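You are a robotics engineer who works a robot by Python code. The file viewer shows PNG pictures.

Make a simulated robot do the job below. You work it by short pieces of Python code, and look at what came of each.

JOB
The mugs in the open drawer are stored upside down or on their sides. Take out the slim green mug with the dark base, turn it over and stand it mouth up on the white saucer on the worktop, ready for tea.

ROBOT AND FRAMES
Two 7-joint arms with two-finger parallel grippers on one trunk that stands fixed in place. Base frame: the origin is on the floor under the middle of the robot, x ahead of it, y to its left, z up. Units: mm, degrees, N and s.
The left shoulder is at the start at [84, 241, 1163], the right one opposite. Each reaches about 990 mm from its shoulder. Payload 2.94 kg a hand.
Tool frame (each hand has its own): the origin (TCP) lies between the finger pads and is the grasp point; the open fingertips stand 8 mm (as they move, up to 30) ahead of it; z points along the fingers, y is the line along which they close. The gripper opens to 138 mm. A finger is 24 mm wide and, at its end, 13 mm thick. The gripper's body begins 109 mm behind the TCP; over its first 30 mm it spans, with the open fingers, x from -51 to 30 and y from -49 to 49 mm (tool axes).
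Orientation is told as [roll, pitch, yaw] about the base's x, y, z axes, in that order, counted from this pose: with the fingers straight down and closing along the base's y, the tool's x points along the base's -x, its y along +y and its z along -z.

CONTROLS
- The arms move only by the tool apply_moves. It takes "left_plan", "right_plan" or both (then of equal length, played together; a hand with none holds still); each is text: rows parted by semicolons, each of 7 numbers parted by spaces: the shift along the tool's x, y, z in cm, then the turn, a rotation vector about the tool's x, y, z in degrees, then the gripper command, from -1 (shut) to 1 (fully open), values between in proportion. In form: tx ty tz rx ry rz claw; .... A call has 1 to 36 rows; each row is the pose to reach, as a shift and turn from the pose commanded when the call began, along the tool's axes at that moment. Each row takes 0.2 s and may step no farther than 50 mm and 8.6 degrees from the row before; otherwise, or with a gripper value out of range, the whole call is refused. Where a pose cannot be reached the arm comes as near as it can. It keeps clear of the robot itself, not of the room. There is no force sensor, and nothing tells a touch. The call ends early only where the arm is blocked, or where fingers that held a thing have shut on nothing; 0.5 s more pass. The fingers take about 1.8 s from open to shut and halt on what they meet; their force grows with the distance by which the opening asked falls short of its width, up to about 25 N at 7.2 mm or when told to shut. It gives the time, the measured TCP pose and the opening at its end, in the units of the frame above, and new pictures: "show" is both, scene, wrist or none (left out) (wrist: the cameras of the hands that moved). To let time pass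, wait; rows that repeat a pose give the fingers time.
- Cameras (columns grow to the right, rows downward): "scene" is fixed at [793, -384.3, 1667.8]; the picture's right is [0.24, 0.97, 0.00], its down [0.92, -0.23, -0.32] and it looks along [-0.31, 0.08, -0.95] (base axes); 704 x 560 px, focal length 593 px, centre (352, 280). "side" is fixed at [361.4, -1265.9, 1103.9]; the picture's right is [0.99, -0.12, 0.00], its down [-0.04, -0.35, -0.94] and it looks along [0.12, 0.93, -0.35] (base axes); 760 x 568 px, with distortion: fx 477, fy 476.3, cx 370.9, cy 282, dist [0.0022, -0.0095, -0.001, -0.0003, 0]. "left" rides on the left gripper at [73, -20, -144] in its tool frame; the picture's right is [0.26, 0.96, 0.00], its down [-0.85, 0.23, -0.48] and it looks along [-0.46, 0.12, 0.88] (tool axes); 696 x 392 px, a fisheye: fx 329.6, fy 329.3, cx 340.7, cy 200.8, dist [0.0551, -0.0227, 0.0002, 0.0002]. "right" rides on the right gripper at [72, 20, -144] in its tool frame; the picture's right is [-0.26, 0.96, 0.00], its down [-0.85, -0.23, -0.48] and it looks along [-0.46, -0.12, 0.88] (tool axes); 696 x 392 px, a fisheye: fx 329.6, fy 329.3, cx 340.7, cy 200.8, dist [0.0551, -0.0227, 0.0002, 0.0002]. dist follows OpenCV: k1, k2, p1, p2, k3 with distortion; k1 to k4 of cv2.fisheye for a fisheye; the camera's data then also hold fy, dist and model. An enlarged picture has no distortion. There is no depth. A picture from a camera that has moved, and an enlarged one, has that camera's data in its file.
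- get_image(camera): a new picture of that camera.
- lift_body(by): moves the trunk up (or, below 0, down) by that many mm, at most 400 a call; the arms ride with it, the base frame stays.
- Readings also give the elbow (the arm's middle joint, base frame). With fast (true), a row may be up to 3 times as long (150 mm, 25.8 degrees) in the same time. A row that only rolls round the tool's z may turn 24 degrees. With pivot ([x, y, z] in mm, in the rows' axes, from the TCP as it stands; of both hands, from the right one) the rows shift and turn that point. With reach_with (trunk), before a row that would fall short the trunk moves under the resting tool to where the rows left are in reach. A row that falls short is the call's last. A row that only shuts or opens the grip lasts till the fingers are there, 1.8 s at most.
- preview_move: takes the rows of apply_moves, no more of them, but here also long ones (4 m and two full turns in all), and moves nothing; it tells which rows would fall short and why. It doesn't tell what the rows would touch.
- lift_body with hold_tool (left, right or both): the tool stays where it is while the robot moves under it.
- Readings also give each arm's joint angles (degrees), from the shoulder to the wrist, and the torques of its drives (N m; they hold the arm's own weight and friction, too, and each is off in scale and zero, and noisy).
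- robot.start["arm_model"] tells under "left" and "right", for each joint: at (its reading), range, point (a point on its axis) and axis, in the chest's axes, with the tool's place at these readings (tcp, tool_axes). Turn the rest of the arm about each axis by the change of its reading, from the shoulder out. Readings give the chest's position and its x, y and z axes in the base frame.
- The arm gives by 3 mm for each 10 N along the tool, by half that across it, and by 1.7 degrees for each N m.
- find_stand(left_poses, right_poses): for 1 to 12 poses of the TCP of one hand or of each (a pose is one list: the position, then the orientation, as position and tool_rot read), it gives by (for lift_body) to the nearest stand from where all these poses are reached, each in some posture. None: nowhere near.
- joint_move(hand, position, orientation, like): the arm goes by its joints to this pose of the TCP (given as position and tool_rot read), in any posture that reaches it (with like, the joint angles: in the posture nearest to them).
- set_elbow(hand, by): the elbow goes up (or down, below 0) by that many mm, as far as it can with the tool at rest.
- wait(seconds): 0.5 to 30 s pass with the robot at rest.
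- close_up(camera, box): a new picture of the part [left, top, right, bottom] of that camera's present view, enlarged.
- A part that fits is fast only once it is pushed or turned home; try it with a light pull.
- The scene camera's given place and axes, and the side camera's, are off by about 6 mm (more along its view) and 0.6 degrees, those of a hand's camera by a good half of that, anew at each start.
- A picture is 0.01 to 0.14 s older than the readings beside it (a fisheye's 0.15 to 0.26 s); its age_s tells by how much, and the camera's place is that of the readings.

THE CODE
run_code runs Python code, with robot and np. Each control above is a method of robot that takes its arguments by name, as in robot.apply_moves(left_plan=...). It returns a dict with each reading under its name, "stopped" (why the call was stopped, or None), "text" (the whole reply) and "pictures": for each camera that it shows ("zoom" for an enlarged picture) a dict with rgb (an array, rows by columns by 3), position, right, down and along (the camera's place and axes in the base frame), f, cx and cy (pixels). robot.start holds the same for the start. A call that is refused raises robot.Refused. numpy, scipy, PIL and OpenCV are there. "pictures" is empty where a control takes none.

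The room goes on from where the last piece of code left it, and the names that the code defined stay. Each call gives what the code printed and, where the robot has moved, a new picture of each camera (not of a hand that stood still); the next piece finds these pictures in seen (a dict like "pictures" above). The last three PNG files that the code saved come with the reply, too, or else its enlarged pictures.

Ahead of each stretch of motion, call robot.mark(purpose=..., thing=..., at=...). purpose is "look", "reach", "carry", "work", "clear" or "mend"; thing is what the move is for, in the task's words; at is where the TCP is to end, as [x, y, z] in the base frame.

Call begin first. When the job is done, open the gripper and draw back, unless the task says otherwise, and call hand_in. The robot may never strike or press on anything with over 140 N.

Request:
begin()

```text
The code runs in /workdir/runs/start0.
time_s: 0.0
left_position: [501.5, -97.5, 1099.3]
left_tool_rot: [0.0, -0.1, 0.0]
left_grip_width: 137.9
left_joint angles: [99.7, 22.2, -47.0, 98.5, 98.9, -115.1, 99.5]
left_joint torques: [18.36, 7.41, 8.07, 0.52, -1.07, -0.03, 0.07]
left_elbow: [454.9, 227.1, 1206.2]
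right_position: [361.3, -484.9, 1089.1]
right_tool_rot: [0.1, 0.0, -0.1]
right_grip_width: 138.2
right_joint angles: [40.8, 137.1, -26.2, 127.6, 132.6, -78.3, 20.3]
right_joint torques: [6.68, 13.09, 9.61, -5.74, -1.08, -0.07, -0.02]
right_elbow: [10.2, -520.7, 1397.0]
trunk travel left (down, up): [-314.0, 420.0]
chest position: [40.5, 0.1, 1142.5]
chest axes: [[0.9938, -0.0002, -0.111], [0.0002, 1.0, 0.0004], [0.111, -0.0004, 0.9938]]
at 0 s; pictures: scene, right, left, side
```

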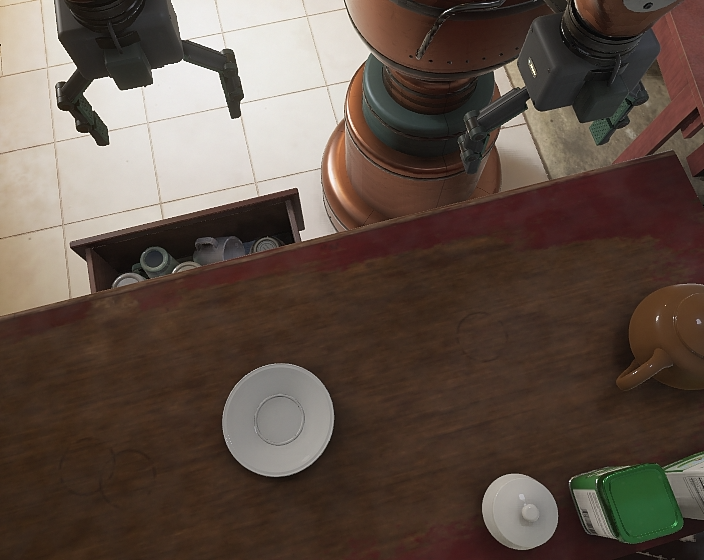

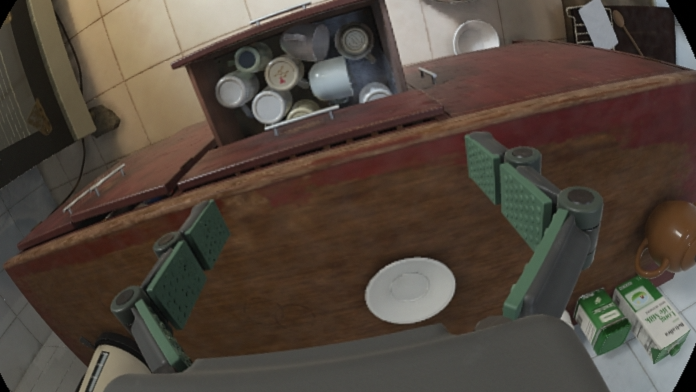

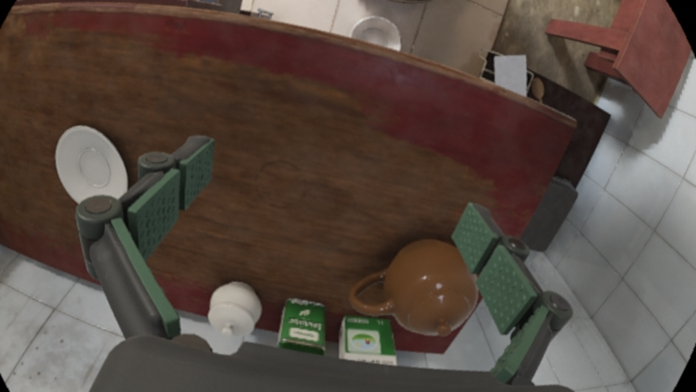

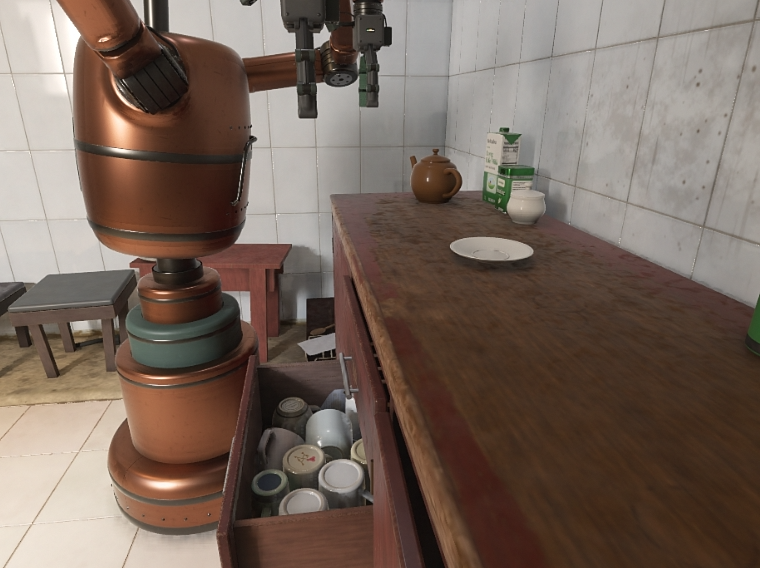

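```python
import json
print(robot.start.keys())
print(robot.start["arm_model"])
for k,v in robot.start["pictures"].items():
    print(k,{a:b for a,b in v.items() if a!='rgb'})
z1=robot.close_up(camera="side",box=[220,370,400,540])
z2=robot.close_up(camera="right",box=[195,10,405,140])
z3=robot.close_up(camera="scene",box=[90,210,220,310])
for z in (z1,z2,z3): print({a:b for a,b in z['pictures']['zoom'].items() if a!='rgb'}, z['pictures']['zoom']['rgb'].shape)
```

```text
dict_keys(['stopped', 'text', 'time_s', 'left_position', 'left_tool_rot', 'left_grip_width', 'left_joint angles', 'left_joint torques', 'left_elbow', 'right_position', 'right_tool_rot', 'right_grip_width', 'right_joint angles', 'right_joint torques', 'right_elbow', 'trunk travel left (down, up)', 'chest position', 'chest axes', 'pictures', 'arm_model'])
{'left': {'at': [99.69, 22.21, -47.0, 98.48, 98.87, -115.1, 99.55], 'range': [[-66.0, 170.0], [-23.0, 147.0], [-147.0, 147.0], [2.0, 144.0], [-164.0, 164.0], [-115.0, 115.0], [-172.0, 172.0]], 'point': [[19.7, 175.4, 0.1], [41.2, 241.8, 24.4], [151.5, 245.6, 45.3], [407.2, 226.1, 108.0], [416.0, 124.2, 160.7], [434.1, -96.4, 263.2], [440.3, -96.5, 208.5]], 'axis': [[0.0, -0.9554, -0.2952], [-0.1685, -0.291, 0.9418], [-0.9819, -0.0341, -0.1863], [0.1822, -0.4393, -0.8797], [0.1961, 0.8929, -0.4053], [-0.9801, 0.1652, -0.1101], [-0.1115, 0.0006, 0.9938]], 'slides': [False, False, False, False, False, False, False], 'tcp': [462.8, -96.6, 7.8], 'tool_axes': [[-0.9938, -0.0006, -0.1115], [-0.0006, 1.0, -0.0006], [0.1115, -0.0006, -0.9938]]}, 'right': {'at': [40.84, 137.06, -26.25, 127.62, 132.55, -78.28, 20.35], 'range': [[-66.0, 170.0], [-23.0, 147.0], [-147.0, 147.0], [2.0, 144.0], [-164.0, 164.0], [-115.0, 115.0], [-172.0, 172.0]], 'point': [[19.6, -174.5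, 0.2], [33.9, -246.9, 5.3], [-2.7, -327.4, 74.5], [-58.7, -519.1, 247.1], [54.5, -501.9, 258.3], [296.9, -483.3, 237.3], [303.0, -483.3, 182.6]], 'axis': [[-0.0001, -0.9552, 0.2959], [-0.7564, -0.1935, -0.6249], [-0.3259, -0.7168, 0.6164], [-0.1742, 0.6864, 0.7061], [0.935, 0.3403, -0.1002], [0.3454, -0.9376, 0.0389], [0.1109, -0.0004, -0.9938]], 'slides': [False, False, False, False, False, False, False], 'tcp': [325.4, -483.4, -18.1], 'tool_axes': [[-0.9938, 0.0001, -0.1109], [0.0001, 1.0, -0.0004], [0.1109, -0.0004, -0.9938]]}}
scene {'position': array([ 793. , -384.3, 1667.8]), 'right': array([0.2392, 0.971 , 0.    ]), 'down': array([ 0.9195, -0.2265, -0.3214]), 'along': array([-0.3121,  0.0769, -0.9469]), 'f': 593.0, 'cx': 352.0, 'cy': 280.0, 'age_s': 0.042}
right {'position': array([ 289.1, -466.2, 1232.6]), 'right': array([ 0.2616,  0.9651, -0.    ]), 'down': array([ 0.8495, -0.2303,  0.4747]), 'along': array([ 0.4582, -0.1242, -0.8801]), 'f': 329.6, 'cx': 340.7, 'cy': 200.8, 'fy': 329.3, 'dist': array([ 0.0551, -0.0227,  0.0002,  0.0002]), 'model': 'fisheye', 'age_s': 0.195}
left {'position': array([ 427.4, -116.2, 1242.2]), 'right': array([-2.618e-01,  9.652e-01,  8.000e-04]), 'down': array([0.8492, 0.23  , 0.4755]), 'along': array([ 0.4588,  0.1252, -0.8798]), 'f': 329.6, 'cx': 340.7, 'cy': 200.8, 'fy': 329.3, 'dist': array([ 0.0551, -0.0227,  0.0002,  0.0002]), 'model': 'fisheye', 'age_s': 0.2}
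side {'position': array([  361.4, -1265.9,  1103.9]), 'right': array([ 0.9923, -0.1241,  0.    ]), 'down': array([-0.0439, -0.3505, -0.9355]), 'along': array([ 0.1161,  0.9283, -0.3533]), 'f': 477.0, 'cx': 370.9, 'cy': 282.0, 'fy': 476.3, 'dist': array([ 0.0022, -0.0095, -0.001 , -0.0003,  0.    ]), 'model': 'radial', 'age_s': 0.033}
{'position': array([  361.4, -1265.9,  1103.9]), 'right': array([ 0.9923, -0.1241,  0.    ]), 'down': array([-0.0439, -0.3505, -0.9355]), 'along': array([ 0.1161,  0.9283, -0.3533]), 'f': 1587.9, 'cx': 582.8, 'cy': -293.7, 'age_s': 0.033} (568, 760, 3)
{'position': array([ 289.1, -466.2, 1232.6]), 'right': array([ 0.2616,  0.9651, -0.    ]), 'down': array([ 0.8495, -0.2303,  0.4747]), 'along': array([ 0.4582, -0.1242, -0.8801]), 'f': 936.2, 'cx': 490.9, 'cy': 757.3, 'age_s': 0.195} (696, 696, 3)
{'position': array([ 793. , -384.3, 1667.8]), 'right': array([0.2392, 0.971 , 0.    ]), 'down': array([ 0.9195, -0.2265, -0.3214]), 'along': array([-0.3121,  0.0769, -0.9469]), 'f': 3211.6, 'cx': 1418.8, 'cy': 388.3, 'age_s': 0.042} (560, 704, 3)
at 0 s; pictures: 002_zoom.png, 003_zoom.png, 004_zoom.png
```

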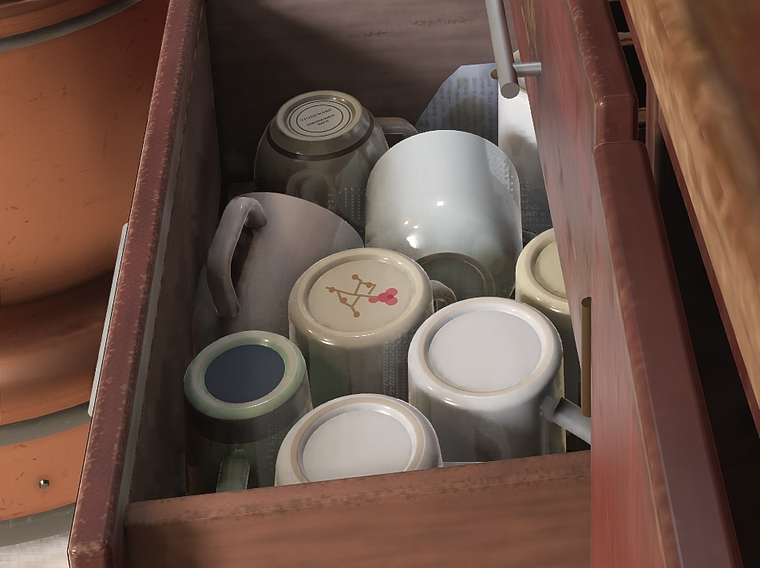

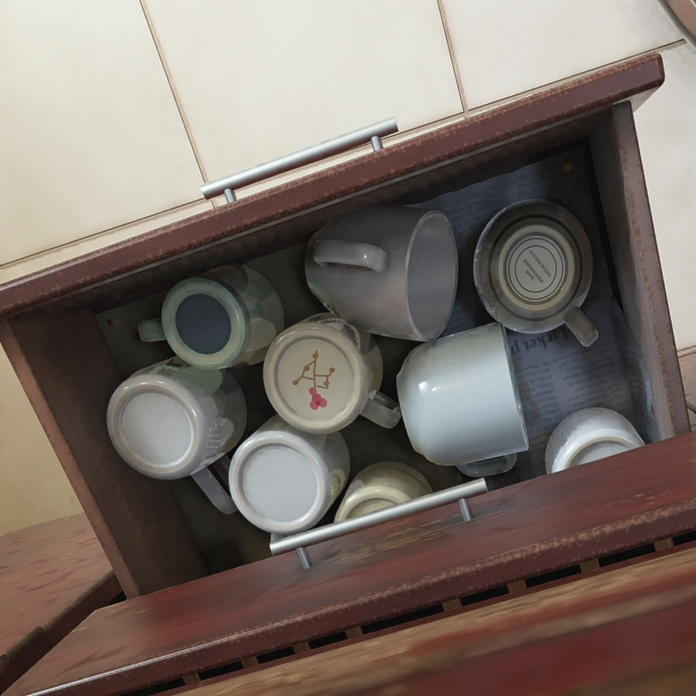

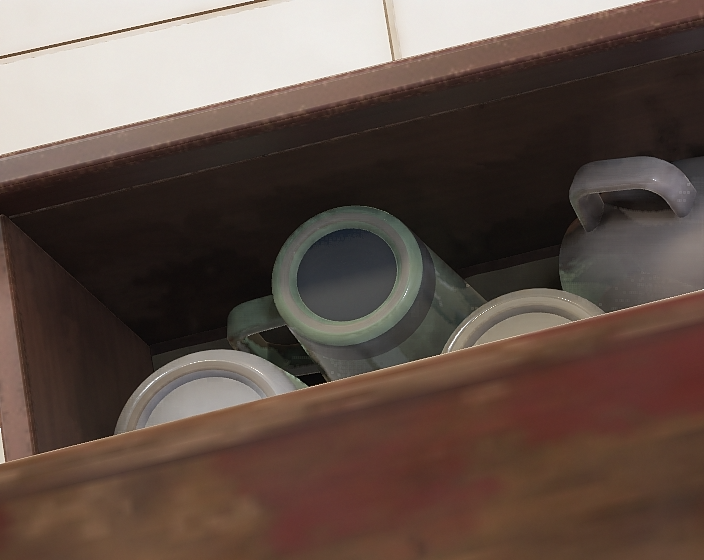

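```python
from PIL import Image, ImageDraw
import cv2
from scipy.spatial.transform import Rotation as Rot
from scipy.optimize import least_squares
np.set_printoptions(precision=1,suppress=True)
Zs,Zr,Zc=[z['pictures']['zoom'] for z in (z1,z2,z3)]
def ray(c,u,v):
    if c.get('model') in('fisheye','radial'):
        K=np.array([[c['f'],0,c['cx']],[0,c['fy'],c['cy']],[0,0,1]])
        p=np.array([[[u,v]]],float)
        x,y=(cv2.fisheye.undistortPoints(p,K,np.array(c['dist'])) if c['model']=='fisheye' else cv2.undistortPoints(p,K,np.array(c['dist'])))[0,0]
    else:
        x,y=(u-c['cx'])/c['f'],(v-c['cy'])/c['f']
    d=np.array(c['along'])+x*np.array(c['right'])+y*np.array(c['down'])
    return np.array(c['position'],float),d/np.linalg.norm(d)
def proj(c,P):
    P=np.atleast_2d(P)-np.array(c['position'])
    Q=np.stack([P@c['right'],P@c['down'],P@c['along']],1)
    if c.get('model') in('fisheye','radial'):
        K=np.array([[c['f'],0,c['cx']],[0,c['fy'],c['cy']],[0,0,1]])
        if c['model']=='fisheye':
            return cv2.fisheye.projectPoints(Q[:,None,:].astype(float),np.zeros(3),np.zeros(3),K,np.array(c['dist']))[0][:,0]
        return cv2.projectPoints(Q.astype(float),np.zeros(3),np.zeros(3),K,np.array(c['dist']))[0][:,0]
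    return np.stack([c['cx']+c['f']*Q[:,0]/Q[:,2],c['cy']+c['f']*Q[:,1]/Q[:,2]],1)
def tri(*obs):
    A=np.zeros((3,3));b=np.zeros(3);rs=[ray(*o) for o in obs]
    for o,d in rs:
        M=np.eye(3)-np.outer(d,d);A+=M;b+=M@o
    P=np.linalg.solve(A,b)
    return P,np.array([np.linalg.norm(np.cross(P-o,d)) for o,d in rs])
def onz(c,u,v,z):
    o,d=ray(c,u,v);return o+d*(z-o[2])/d[2]
print('green',tri((Zs,245,373),(Zr,203,322),(Zc,346,274)))
print('green s/r',tri((Zs,245,373),(Zr,203,322)))
print('green s/c',tri((Zs,245,373),(Zc,346,274)))
print('flower',tri((Zs,360,294),(Zr,314,376)))
print('white1',tri((Zs,358,443),(Zr,156,426)))
print('white2',tri((Zs,484,349),(Zr,277,483)))
for cam,box in (("side",[430,215,550,285]),("scene",[200,350,360,490]),("side",[240,455,315,525])):
    z=robot.close_up(camera=cam,box=box)['pictures']['zoom']
    globals()['Z_'+cam+str(box[0])]=z
```

```text
green (array([ 279.7, -666.1,  547. ]), array([3.4, 4.4, 6.7]))
green s/r (array([ 277.5, -662.1,  546.1]), array([0.9, 0.9]))
green s/c (array([ 281.3, -669.7,  550.8]), array([4.2, 4.2]))
flower (array([ 329.6, -604.2,  536.6]), array([0.2, 0.2]))
white1 (array([ 330.3, -717.8,  553. ]), array([0.3, 0.3]))
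white2 (array([ 390.1, -654.5,  540.5]), array([0.5, 0.5]))
at 0 s; pictures: 005_zoom.png, 006_zoom.png, 007_zoom.png
```

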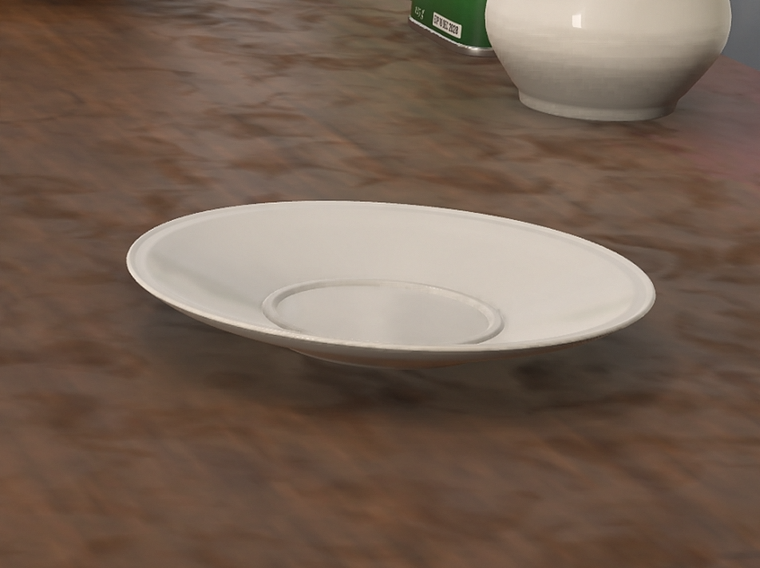

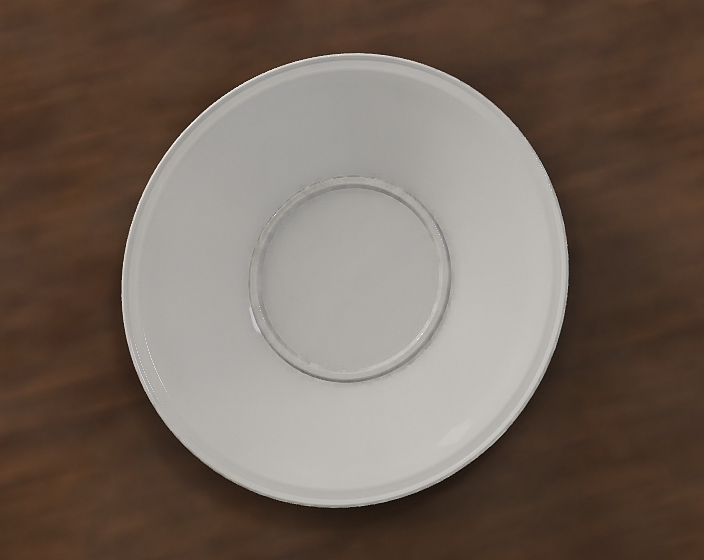

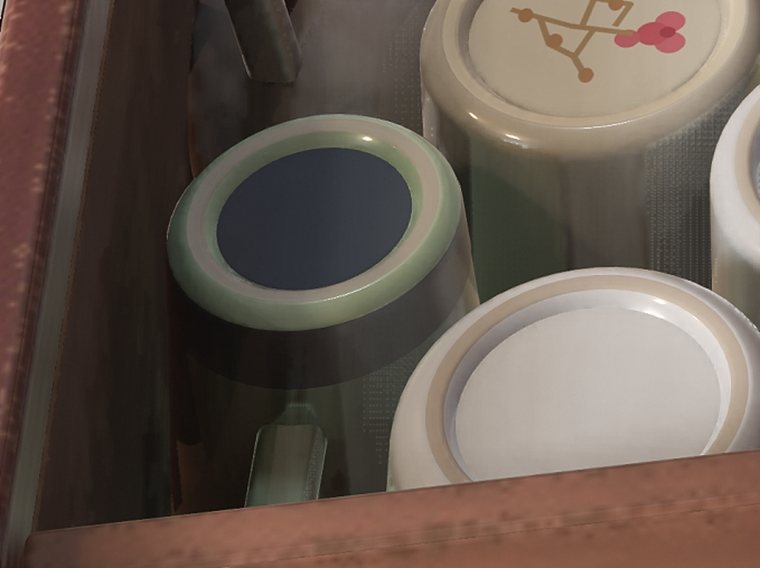

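```python
S=robot.start['pictures']
print('saucer well',tri((Z_side430,382,314),(Z_scene200,350,279)))
print('saucer well',tri((Z_side430,382,314),(Z_scene200,350,279),(S['right'],409,286),(S['left'],94,167)))
print('saucer rim',tri((Z_side430,391,275),(Z_scene200,345,280)))
for z in (855,875):
  print([onz(Z_scene200,u,v,z) for u,v in ((122,280),(568,280),(262,279),(440,279))])
# drawer front corners
print('front near corner',tri((S['side'],217,532),(S['right'],171,66),(S['scene'],70,242)))
print('front far corner',tri((S['side'],249,355),(Zr,659,53),(S['scene'],297,188)))
print('side wall',tri((Zs,130,503),(Zr,10,318),(Zc,6,216)))
print('floor corner',tri((Zr,97,313),(Zc,150,343)))
a=robot.close_up(camera="right",box=[212,32,302,112])['pictures']['zoom']; Zr2=a
b=robot.close_up(camera="side",box=[200,320,460,568])['pictures']['zoom']; Zs2=b
c=robot.close_up(camera="side",box=[260,0,420,130])['pictures']['zoom']; Zs3=c
```

```text
saucer well (array([ 688.3, -459.8,  839.6]), array([4., 4.]))
saucer well (array([ 686.7, -456.6,  833.6]), array([5.5, 7.1, 4. , 3.4]))
saucer rim (array([ 689.7, -460.4,  851.6]), array([4., 4.]))
[array([ 676. , -534.2,  855. ]), array([ 711.7, -389.1,  855. ]), array([ 686.9, -488.6,  855. ]), array([ 701.1, -430.7,  855. ])]
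[array([ 678.8, -530.5,  875. ]), array([ 713.7, -389. ,  875. ]), array([ 689.5, -486. ,  875. ]), array([ 703.4, -429.5,  875. ])]
front near corner (array([ 233., -805.,  604.]), array([6. , 5. , 5.7]))
front far corner (array([ 220.9, -355.4,  602.6]), array([4.9, 2.4, 5.7]))
side wall (array([ 245.8, -772.2,  585.2]), array([3.8, 5. , 6.9]))
floor corner (array([ 248.9, -773.3,  441.9]), array([5.6, 5.6]))
at 0 s; pictures: 008_zoom.png, 009_zoom.png, 010_zoom.png
```

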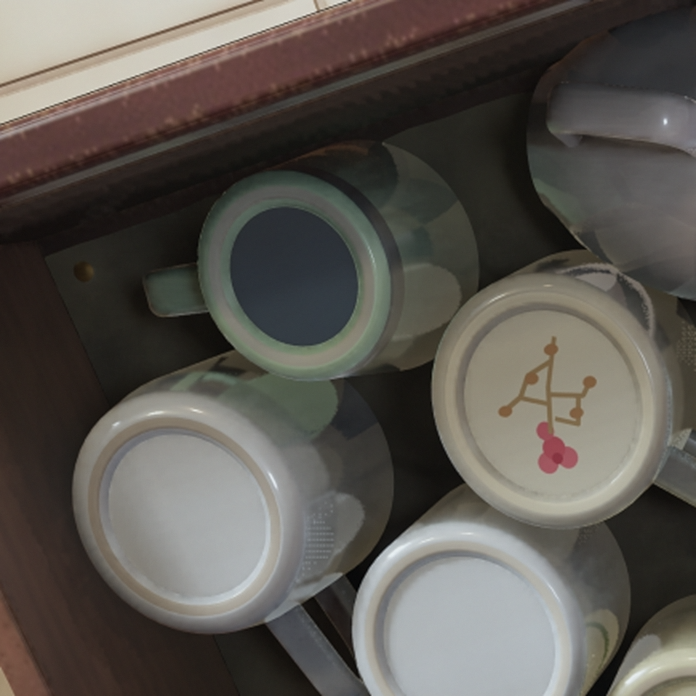

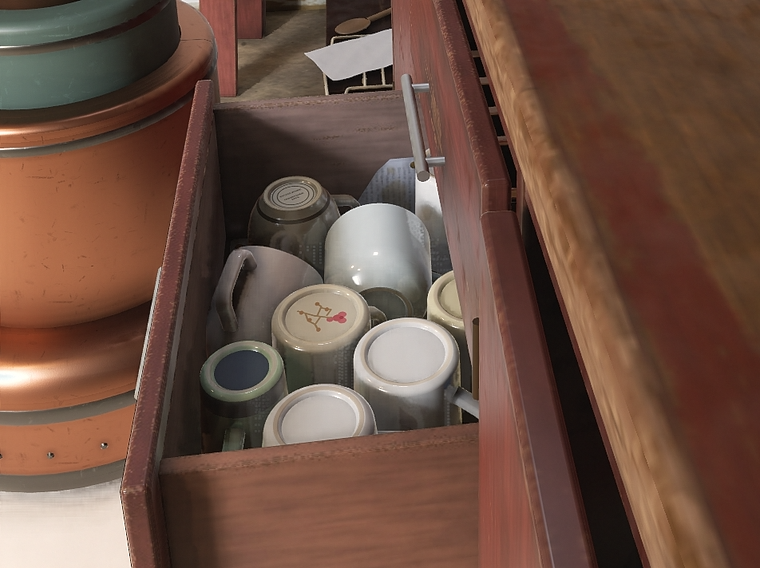

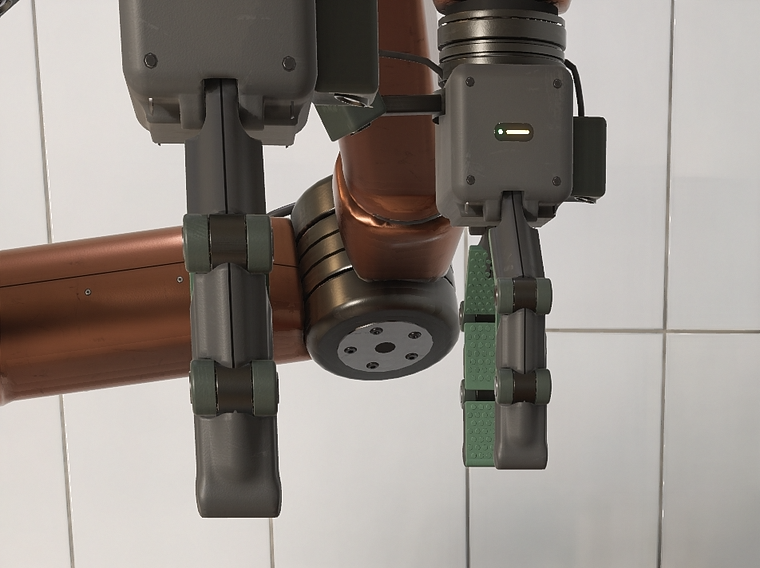

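```python
R0=np.diag([-1.,1,-1])
def rpy2R(r): return Rot.from_euler('xyz',r,degrees=True).as_matrix()@R0
def R2rpy(R): return Rot.from_matrix(R@R0.T).as_euler('xyz',degrees=True)
def unit(v): v=np.array(v,float); return v/np.linalg.norm(v)
def Rzx(z,x):
    z=unit(z); x=np.array(x,float); x=unit(x-z*(x@z)); return np.stack([x,np.cross(z,x),z],1)
AM=robot.start['arm_model']
st=robot.start
def fk(hand,q,s=None):
    s=s or st
    m=AM[hand]; T=np.eye(4); pts=[]
    for i in range(7):
        p=np.array(m['point'][i]); a=unit(m['axis'][i])
        pts.append(T[:3,:3]@p+T[:3,3])
        R=Rot.from_rotvec(a*np.radians(q[i]-m['at'][i])).as_matrix()
        M=np.eye(4); M[:3,:3]=R; M[:3,3]=p-R@p; T=T@M
    C=np.array(s['chest axes']).T; c=np.array(s['chest position'])
    P=T[:3,:3]@np.array(m['tcp'])+T[:3,3]; R=T[:3,:3]@np.array(m['tool_axes']).T
    return c+C@P, C@R, np.array([c+C@p for p in pts])
for h in('left','right'):
    P,R,pts=fk(h,st[h+'_joint angles']); print(P,R2rpy(R)); print(pts)
print('drawer',robot.find_stand(right_poses=[[276,-663,555,0,0,0],[276,-663,750,0,0,0]])['text'])
for tilt in (10,20,30,40,50,70,90):
  for az in (-49,-65):
    t=np.radians(tilt);a=np.radians(az)
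    z=[np.cos(t)*np.cos(a),np.cos(t)*np.sin(a),-np.sin(t)]
    x=[np.sin(t)*np.cos(a),np.sin(t)*np.sin(a),np.cos(t)]
    R=Rzx(z,x); P=np.array([688,-458,900])-15*np.array(z)
    r=robot.find_stand(left_poses=[list(map(float,P))+list(map(float,R2rpy(R)))])
    print(tilt,az,r['text'])
# worktop edge
for u,v in ((0,317),(350,231),(672,152)): print(onz(S['scene'],u,v,828))
for u,v in ((332,197),(380,330),(470,565)): print(onz(S['side'],u,v,828))
print('upper handle',tri((Zs2,423,176),(Zr,272,549)),tri((Zs2,406,77),(Zr,486,486)))
```

```text
[ 501.   -96.7 1098.9] [-0.  -0.  -0.1]
[[  60.1  175.5 1140.5]
 [  84.2  241.9 1162.3]
 [ 196.1  245.6 1170.8]
 [ 457.2  226.  1204.8]
 [ 471.7  124.1 1256.1]
 [ 500.9  -96.6 1355.9]
 [ 501.   -96.7 1300.8]]
[ 361.7 -483.3 1088.4] [-0.  0.  0.]
[[  60.  -174.4 1140.5]
 [  74.7 -246.8 1143.9]
 [  46.  -327.3 1216.8]
 [   9.4 -518.9 1394.6]
 [ 123.2 -501.7 1393.2]
 [ 361.8 -483.3 1345.4]
 [ 361.8 -483.3 1290.4]]
drawer by: 0.0
10 -49 by: -200.0
10 -65 by: -300.0
20 -49 by: -200.0
20 -65 by: -300.0
30 -49 by: -200.0
30 -65 by: -300.0
40 -49 by: -200.0
40 -65 by: -200.0
50 -49 by: None
50 -65 by: None
70 -49 by: None
70 -65 by: None
90 -49 by: None
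90 -65 by: None
[ 448.5 -830.4  828. ]
[ 438.1 -300.   828. ]
[427.9 237.5 828. ]
[425.1 215.1 828. ]
[ 441.9 -716.9  828. ]
[  451.3 -1055.7   828. ]
upper handle (array([ 406.3, -635.5,  673.9]), array([0.7, 0.7])) (array([ 403.7, -500.4,  675.6]), array([0.7, 0.7]))
at 0 s; pictures: scene, side
```

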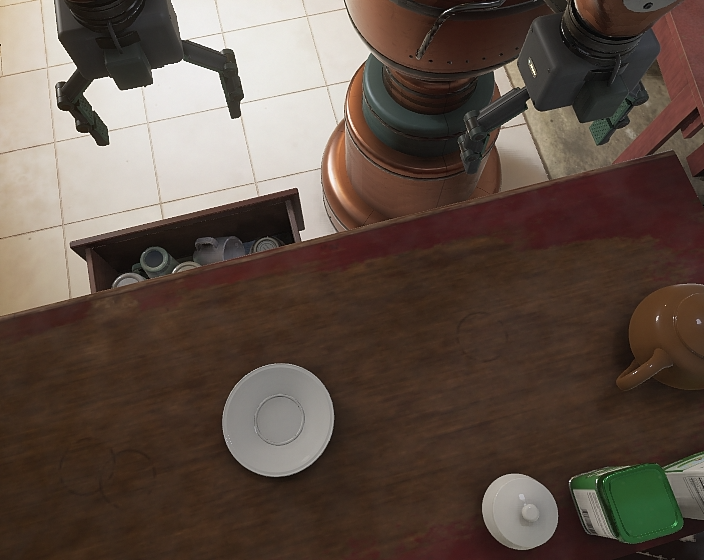

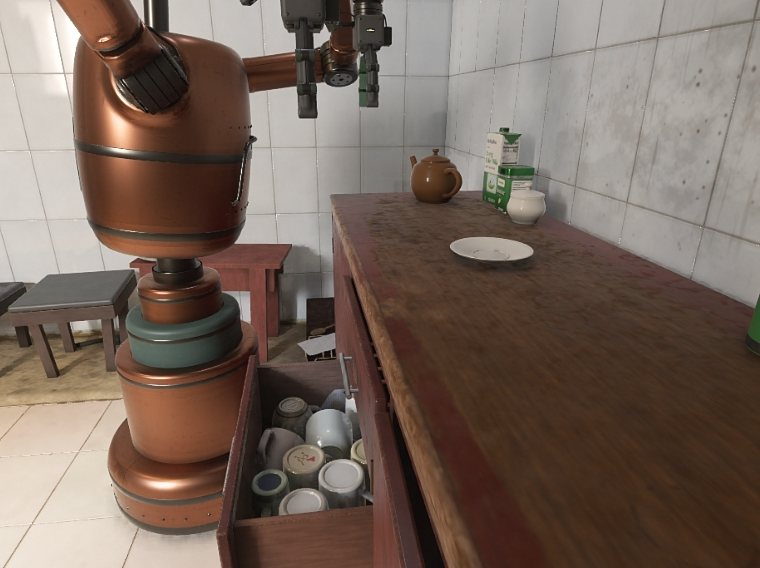

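```python
def pose(hand,s=None):
    s=s or st
    return np.array(s[hand+'_position'],float), rpy2R(s[hand+'_tool_rot'])
def g(w): return float(np.clip(w/138*2-1,-1,1))
def rows(hand,L,base=None):
    P0,Rr=base or pose(hand); out=[]
    for P,R,w in L:
        t=Rr.T@(np.array(P)-P0)/10; r=Rot.from_matrix(Rr.T@R).as_rotvec(degrees=True)
        out.append(' '.join('%.3f'%v for v in list(t)+list(r))+' %.4f'%g(w))
    return '; '.join(out)
def sideR(az,tilt,camup):
    t=np.radians(tilt);a=np.radians(az)
    z=np.array([np.cos(t)*np.cos(a),np.cos(t)*np.sin(a),-np.sin(t)])
    return Rzx(z,[0,0,1 if camup else -1])
Rz=lambda a: Rot.from_euler('z',a,degrees=True).as_matrix()
for az,tilt in ((-55,20),(-60,20)):
    R=sideR(az,tilt,False); P=np.array([688,-458,900])-20*R[:,2]
    print(robot.preview_move(left_plan=rows('left',[(P,R,100)]))['text'])
for az,ym in ((0,-600),(30,-600),(45,-560)):
  for sg in (1,-1):
    yaw=az-90
    M=np.array([500,ym,885.])
    Rg=sideR(az,-15,False); Rf=sideR(az,15,True)
    L=[([276,-663,700],rpy2R([0,0,0]),72),([276,-663,555],rpy2R([0,0,0]),72),([290,-663,980],rpy2R([0,0,yaw/2]),72),([500,ym,945],rpy2R([0,0,yaw]),72),
       ([480,ym,1000],rpy2R([0,0,yaw]),100),(M-100*Rg[:,2]+[0,0,30],Rg,100),(M-15*Rg[:,2],Rg,100),(M+[20,0,100],Rg,60),
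       (M+[80,40,130],sideR(az,0,False)@Rz(90*sg),60),(np.array([670,-458,960]),Rf,60),(np.array([670,-458,890]),Rf,60)]
    r=robot.preview_move(right_plan=rows('right',L)); print(az,sg,r['text'])
print(r.keys())
```

```text
every row is in reach
every row is in reach
0 1 every row is in reach
0 -1 every row is in reach
30 1 right hand would fall short: row 10, 11 (row 10: joint 7 at its end (1 is at the shoulder); short by 41.0 mm and 29.0 degrees; another posture of the arm reaches the last pose; with reach_with the robot looks for a place from which the rows are in reach)
30 -1 every row is in reach
45 1 every row is in reach
45 -1 every row is in reach
dict_keys(['stopped', 'text', 'every row is in reach', 'pictures'])
at 0 s; pictures: scene, side
```

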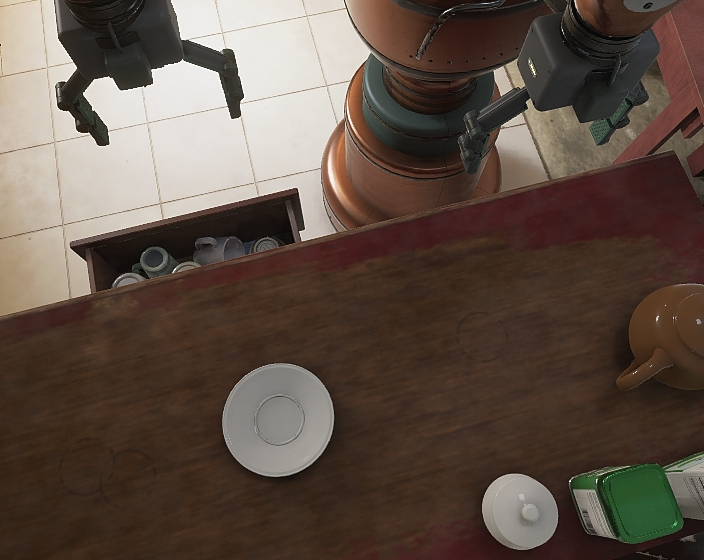

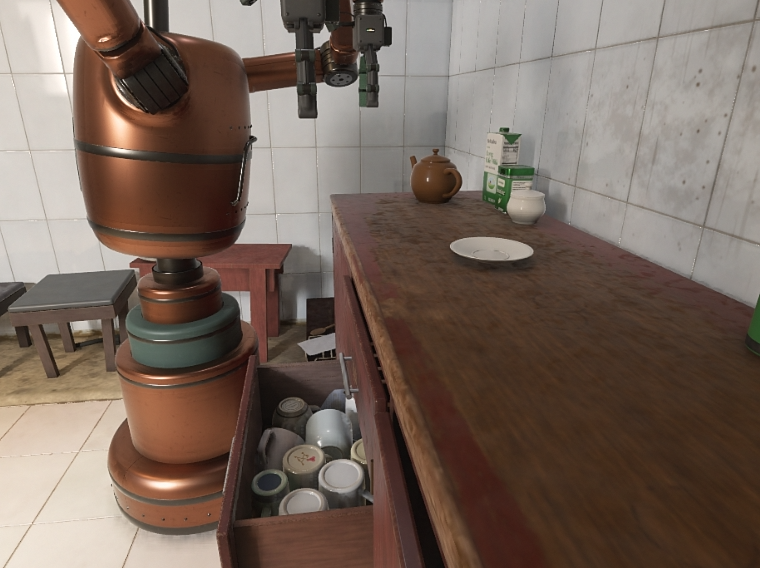

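```python
for az in (-45,-55,-65,-75):
  for tilt in (15,25,35):
    R=sideR(az,tilt,False)
    res=[]
    for ex in (0,20):
        P=np.array([688,-458,895])+(ex-15)*R[:,2]
        r=robot.preview_move(left_plan=rows('left',[(P+[0,0,70],R,100),(P,R,100)]))
        res.append(r['text'][:170])
    print(az,tilt,res)
```

```text
-45 15 ['every row is in reach', 'every row is in reach']
-45 25 ['every row is in reach', 'every row is in reach']
-45 35 ['every row is in reach', 'every row is in reach']
-55 15 ['every row is in reach', 'every row is in reach']
-55 25 ['every row is in reach', 'every row is in reach']
-55 35 ['every row is in reach', 'every row is in reach']
-65 15 ['every row is in reach', 'every row is in reach']
-65 25 ['every row is in reach', 'every row is in reach']
-65 35 ['every row is in reach', 'every row is in reach']
-75 15 ['every row is in reach', 'left hand would fall short: row 2 (row 2: joint 2, 3 at its end (1 is at the shoulder); short by 12.0 mm and 0.0 degrees; the last pose is in reach with the trunk moved b']
-75 25 ['every row is in reach', 'left hand would fall short: row 2 (row 2: the arm is stretched; short by 24.0 mm and 0.0 degrees; the last pose is in reach with the trunk moved by -50.0 mm; with reach_w']
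-75 35 ['left hand would fall short: row 2 (row 2: the arm is stretched; short by 11.0 mm and 0.0 degrees; the last pose is in reach with the trunk moved by -50.0 mm; with reach_w', 'left hand would fall short: row 1, 2 (row 1: the arm is stretched; short by 11.0 mm and 2.0 degrees; the last pose is in reach with the trunk moved by -50.0 mm; with reac']
at 0 s; pictures: scene, side
```

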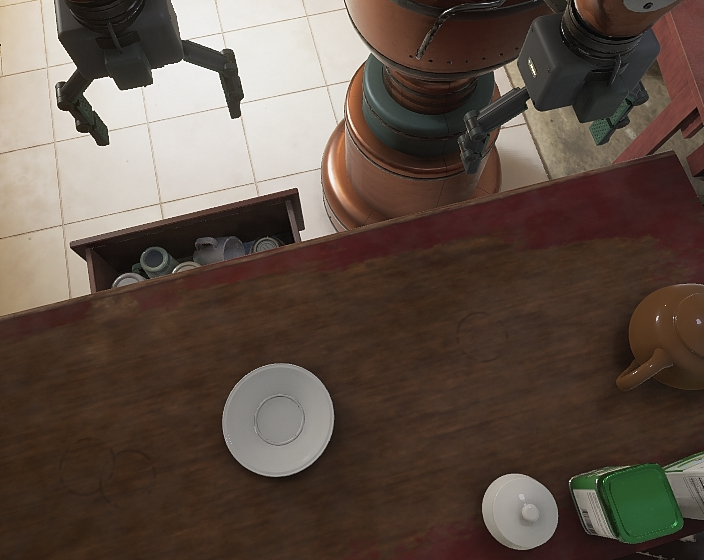

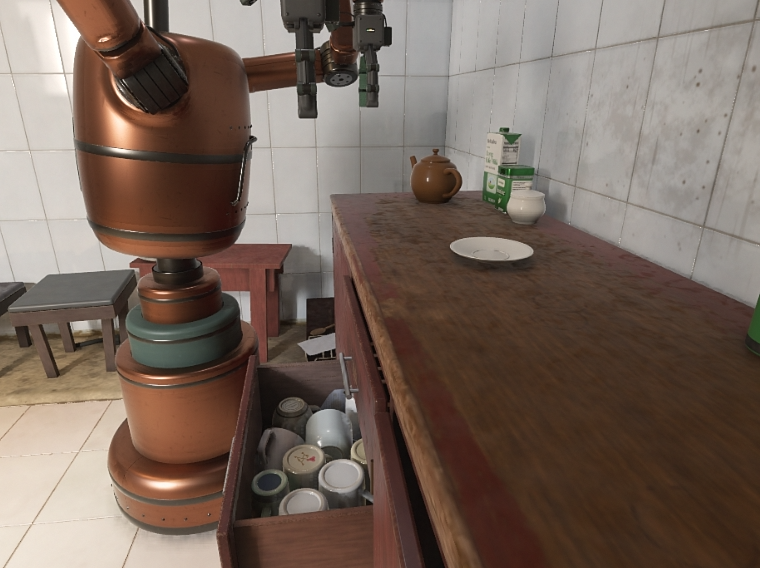

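```python
def circ(c,pts,z):
    P=np.array([onz(c,u,v,z)[:2] for u,v in pts])
    r=least_squares(lambda p:np.linalg.norm(P-p[:2],axis=1)-p[2],[*P.mean(0),30]); return r.x, np.abs(r.fun).max()
print('green top',circ(Zr2,[(199,260),(285,171),(391,280),(305,380),(222,194),(362,205),(225,340)],544))
print('green dark',circ(Zr2,[(231,272),(290,208),(359,280),(298,346)],546))
print('green mouth',circ(Zr2,[(385,143),(450,185),(479,265),(465,315),(380,372)],440))
print('white1',circ(Zr2,[(73,495),(175,391),(303,520),(205,633),(100,420)],548))
print('flower',circ(Zr2,[(432,385),(540,272),(668,400),(565,528),(460,305)],532))
for z in (520,500): print('handle',[onz(Zr2,u,v,z) for u,v in ((144,273),(152,316),(198,263),(206,313))])
print('handle',tri((Z_side240,290,430),(Zr2,185,290)))
def topview(c,z,x0,x1,y0,y1,s=4):
    xs=np.arange(x0,x1,1/s); ys=np.arange(y0,y1,1/s)
    X,Y=np.meshgrid(xs,ys,indexing='ij')
    uv=proj(c,np.stack([X.ravel(),Y.ravel(),np.full(X.size,z)],1)).reshape(*X.shape,2).astype(np.float32)
    im=cv2.remap(c['rgb'],uv[...,0],uv[...,1],cv2.INTER_CUBIC)
    im=(255*(im/255.)**0.7).astype(np.uint8)
    return im,lambda x,y:(int((y-y0)*s),int((x-x0)*s))
im,f=topview(Zr2,545,220,380,-760,-560)
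for sy in(-1,1): cv2.rectangle(im,f(275-12,-662+sy*36),f(275+12,-662+sy*49),(255,0,0),1)
Image.fromarray(im).save('top.png')
```

```text
green top (array([ 279.7, -662.5,   28.1]), np.float64(0.783341191216639))
green dark (array([ 279.9, -662.1,   18.4]), np.float64(0.09138002569778791))
green mouth (array([ 279.2, -665.2,   35.3]), np.float64(0.9571746963232854))
white1 (array([ 332.3, -719.1,   34.9]), np.float64(0.32518696737334807))
flower (array([ 332. , -605.2,   36.2]), np.float64(0.49403338005487996))
handle [array([ 266.4, -712.9,  520. ]), array([ 277.9, -715.7,  520. ]), array([ 268.1, -696. ,  520. ]), array([ 281.4, -699.5,  520. ])]
handle [array([ 265.7, -719.8,  500. ]), array([ 277.6, -722.7,  500. ]), array([ 267.5, -702.5,  500. ]), array([ 281.2, -706.1,  500. ])]
handle (array([ 273.8, -699.4,  531. ]), array([0.3, 0.3]))
at 0 s; pictures: top.png
```

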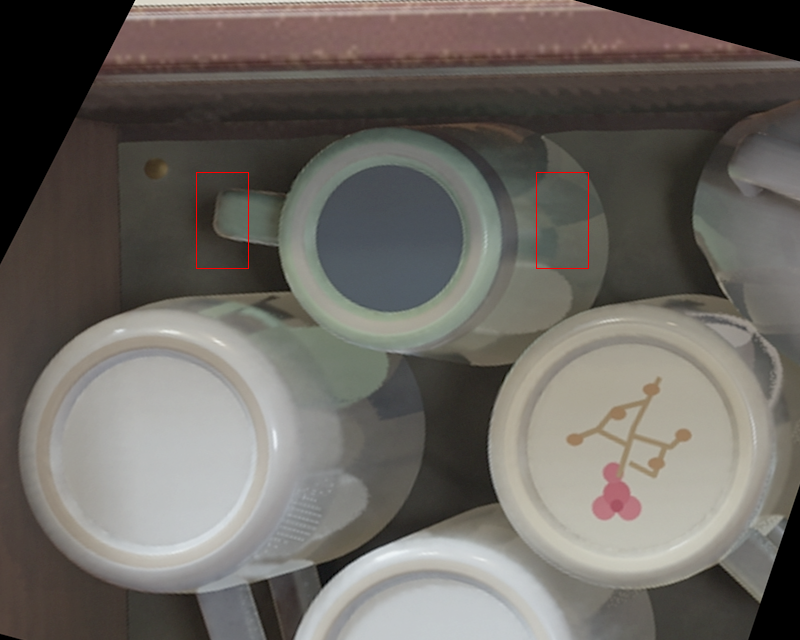

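```python
from scipy.spatial.transform import Slerp
from scipy.ndimage import gaussian_filter1d
def path(W,vmax=45,wmax=7.8,n=None,blend=0.0,ramp=2.5):
    """W: list of (P,R,w), first = current. Returns rows on an eased, corner-blended path."""
    Ps=np.array([w[0] for w in W],float); Rs=Rot.from_matrix([w[1] for w in W]); ws=np.array([w[2] for w in W],float)
    d=[max(np.linalg.norm(Ps[i+1]-Ps[i])/vmax,np.degrees((Rs[i].inv()*Rs[i+1]).magnitude())/wmax,1e-3) for i in range(len(W)-1)]
    s=np.r_[0,np.cumsum(d)]; N=1000; ss=np.linspace(0,s[-1],N)
    P=np.stack([np.interp(ss,s,Ps[:,k]) for k in range(3)],1); Q=Slerp(s,Rs)(np.clip(ss,0,s[-1])).as_quat()
    for i in range(1,N):
        if Q[i]@Q[i-1]<0: Q[i]*=-1
    X=np.c_[P,Q]
    if blend>0:
        Xe=np.r_[2*X[0]-X[:0:-1],X,2*X[-1]-X[-2::-1]]
        X=gaussian_filter1d(Xe,blend/s[-1]*N,axis=0)[N-1:2*N-1]
    n=n or int(np.ceil(s[-1]+ramp))
    t=np.linspace(0,n,2001); v=np.minimum(1,np.minimum(t,n-t)/ramp); u=np.cumsum(v); u=(u-u[0])/(u[-1]-u[0])
    out=[]
    for k in range(1,n+1):
        a=np.interp(k,t,u)*s[-1]; x=np.array([np.interp(a,ss,X[:,j]) for j in range(7)])
        out.append((x[:3],Rot.from_quat(x[3:]).as_matrix(),np.interp(a,s,ws)))
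    return out
cmd={h:(*pose(h),138) for h in('left','right')}
def go(left=None,right=None,preview=False,**kw):
    global st
    a={}
    if left: a['left_plan']=rows('left',left,cmd['left'][:2])
    if right: a['right_plan']=rows('right',right,cmd['right'][:2])
    p=robot.preview_move(**a)
    if preview or 'every row is in reach' not in p['text']:
        print('PREVIEW',p['text']); return None
    r=robot.apply_moves(**a,**kw); st=r
    if left: cmd['left']=left[-1]
    if right: cmd['right']=right[-1]
    print(r['text']); return r
Rd=rpy2R([0,0,0])
robot.mark(purpose="reach",thing="slim green mug with the dark base",at=[278,-663,558])
L=path([cmd['right'],([285,-648,800],Rd,74),([277,-663,635],Rd,74)],blend=1.5)
print(len(L)); r=go(right=L)
```

```text
14
time_s: 3.4
left_position: [501.4, -97.3, 1099.0]
left_tool_rot: [0.0, -0.1, 0.0]
left_grip_width: 137.9
left_joint angles: [99.6, 22.2, -47.0, 98.6, 98.8, -115.1, 99.5]
left_joint torques: [18.99, 6.41, 8.12, 0.23, -1.05, -0.03, 0.02]
left_elbow: [454.9, 227.1, 1206.2]
right_position: [276.9, -663.4, 634.0]
right_tool_rot: [-0.1, 0.2, 0.0]
right_grip_width: 74.1
right_joint angles: [21.1, 103.4, -76.6, 108.8, 82.5, -27.2, 18.2]
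right_joint torques: [6.72, 21.94, 6.86, -0.47, -0.5, 0.01, 0.03]
right_elbow: [101.6, -616.6, 1202.5]
right joints allow a turn about the tool's z of: [150.0, -190.0]
trunk travel left (down, up): [-314.0, 420.0]
chest position: [40.4, -0.1, 1142.9]
chest axes: [[0.9939, 0.0, -0.1107], [0.0, 1.0, 0.0005], [0.1107, -0.0005, 0.9939]]
at 3 s; pictures: scene, right, side
```

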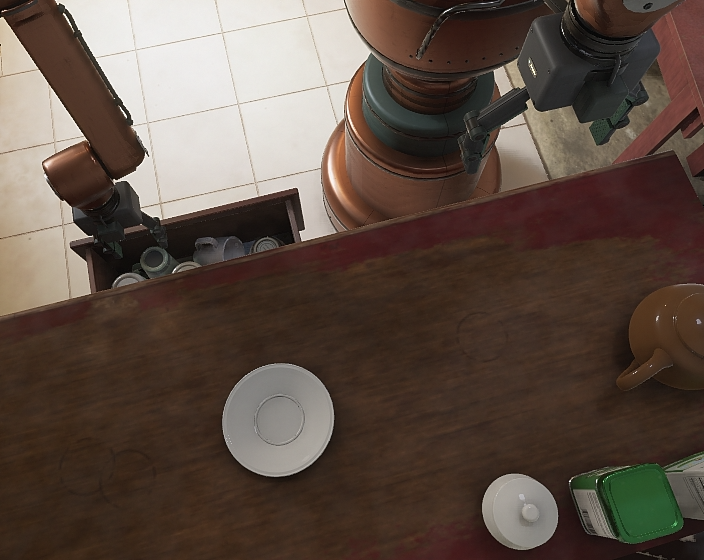

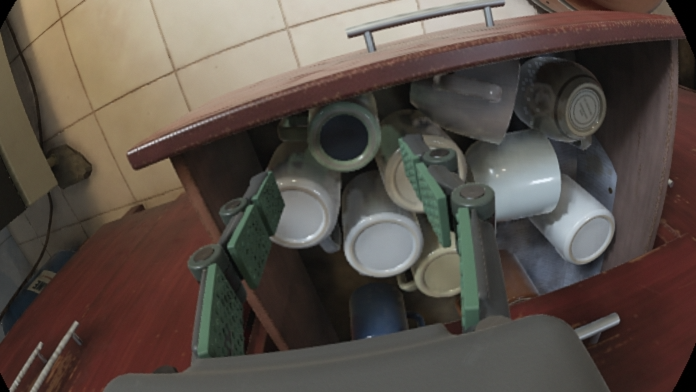

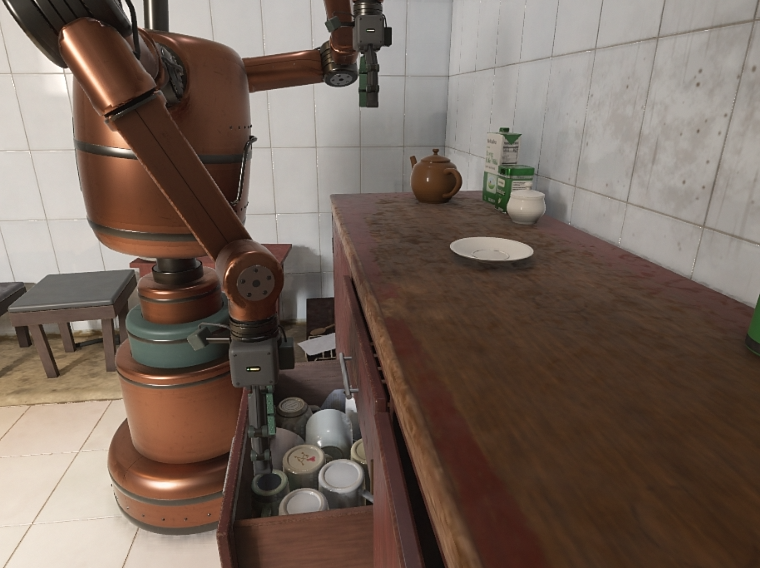

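```python
S1=dict(seen); st1=st
def zoom(cam,box): return robot.close_up(camera=cam,box=box)['pictures']['zoom']
def save(c,name,gam=0.7,marks=(),lines=()):
    im=(255*(c['rgb']/255.)**gam).astype(np.uint8).copy()
    for P in marks:
        u,v=proj(c,np.array(P,float))[0]; cv2.circle(im,(int(round(u)),int(round(v))),2,(255,0,0),-1)
    for Ln in lines:
        for u,v in proj(c,np.array(Ln,float)): cv2.circle(im,(int(round(u)),int(round(v))),1,(255,255,0),-1)
    Image.fromarray(im).save(name)
A_r=zoom('right',[245,80,445,250]); A_s=zoom('side',[200,425,330,522]); A_c=zoom('scene',[85,205,203,299])
P,R=pose('right')
mk=[P+R@[sx*12,sy*37,26] for sx in(-1,1) for sy in(-1,1)]
for c,n in((A_r,'a.png'),(A_s,'b.png'),(A_c,'c.png')): save(c,n,marks=mk); print(proj(c,np.array(mk)))
```

```text
[[156.8 489.5]
 [559.3 392. ]
 [109.6 372.1]
 [535.  262.2]]
[[426.2 245.1]
 [444.3  53. ]
 [327.8 253.5]
 [354.8  59.9]]
[[262.  287.1]
 [490.9 236.2]
 [252.8 219.9]
 [480.4 169.6]]
at 3 s; pictures: a.png, b.png, c.png
```

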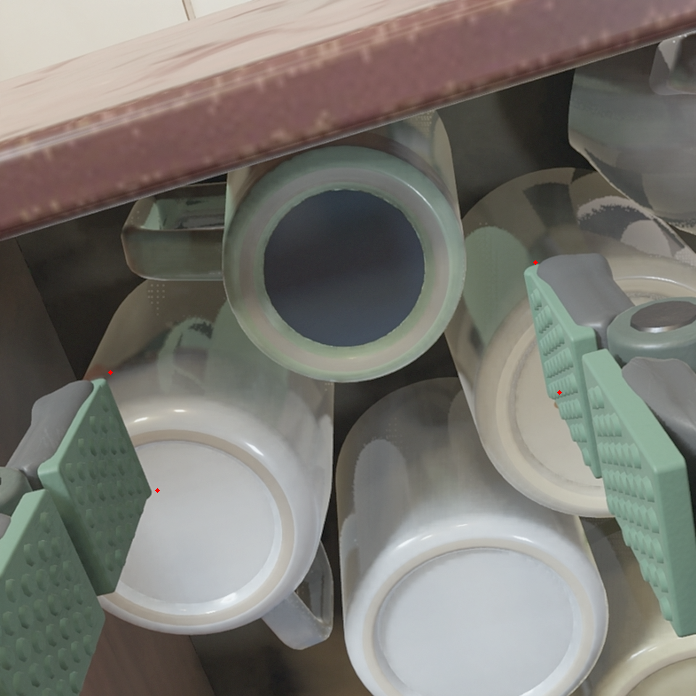

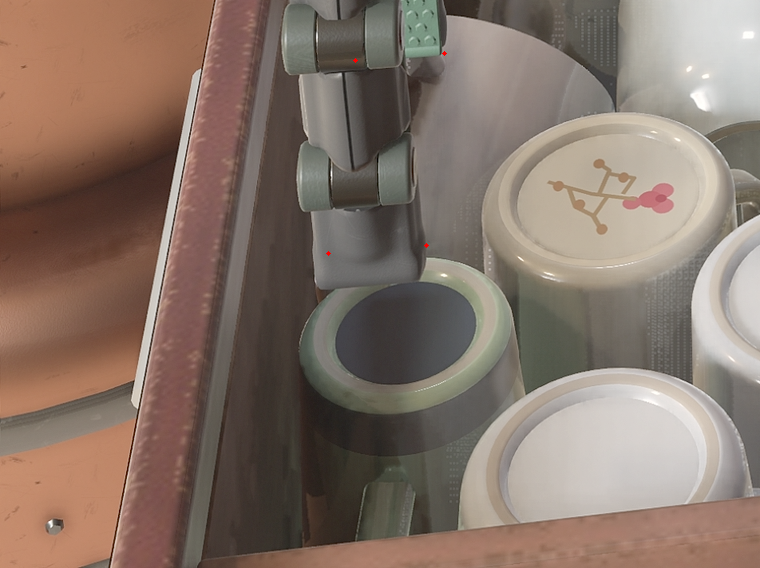

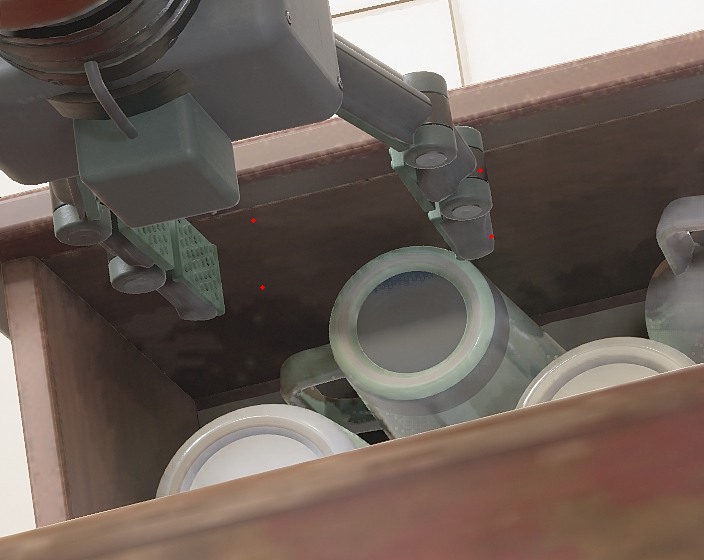

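```python
B_l=zoom('left',[45,110,225,230]); B_c=zoom('scene',[445,40,665,200]); B_l2=zoom('left',[200,190,520,392])
P,R=pose('left')
mk=[P+R@[sx*12,sy*69,8] for sx in(-1,1) for sy in(-1,1)]
for c,n in((B_l,'a.png'),(B_c,'b.png'),(B_l2,'c.png')): save(c,n,marks=mk); print(proj(c,np.array(mk)))
P,R=pose('right',robot.start)
mk=[P+R@[sx*12,sy*69,8] for sx in(-1,1) for sy in(-1,1)]
print(proj(S['right'],np.array(mk)),proj(S['scene'],np.array(mk)),proj(Zs3,np.array(mk)))
```

```text
[[ 643.6  403.4]
 [1259.8  547.1]
 [ 651.7  294.2]
 [1306.4  458. ]]
[[125.  438.6]
 [503.1 354.5]
 [103.6 379. ]
 [477.8 296.8]]
[[ 44.1 110.3]
 [498.7 216.3]
 [ 50.1  29.7]
 [533.  150.6]]
[[231.6 235. ]
 [474.4 178.4]
 [214.1 199.4]
 [470.3 136. ]] [[118.6 140. ]
 [238.4 115.2]
 [116.2 122.3]
 [234.7  98. ]] [[276.3 521.8]
 [270.4 508.9]
 [200.9 522.1]
 [207.2 509.1]]
at 3 s; pictures: a.png, b.png, c.png
```

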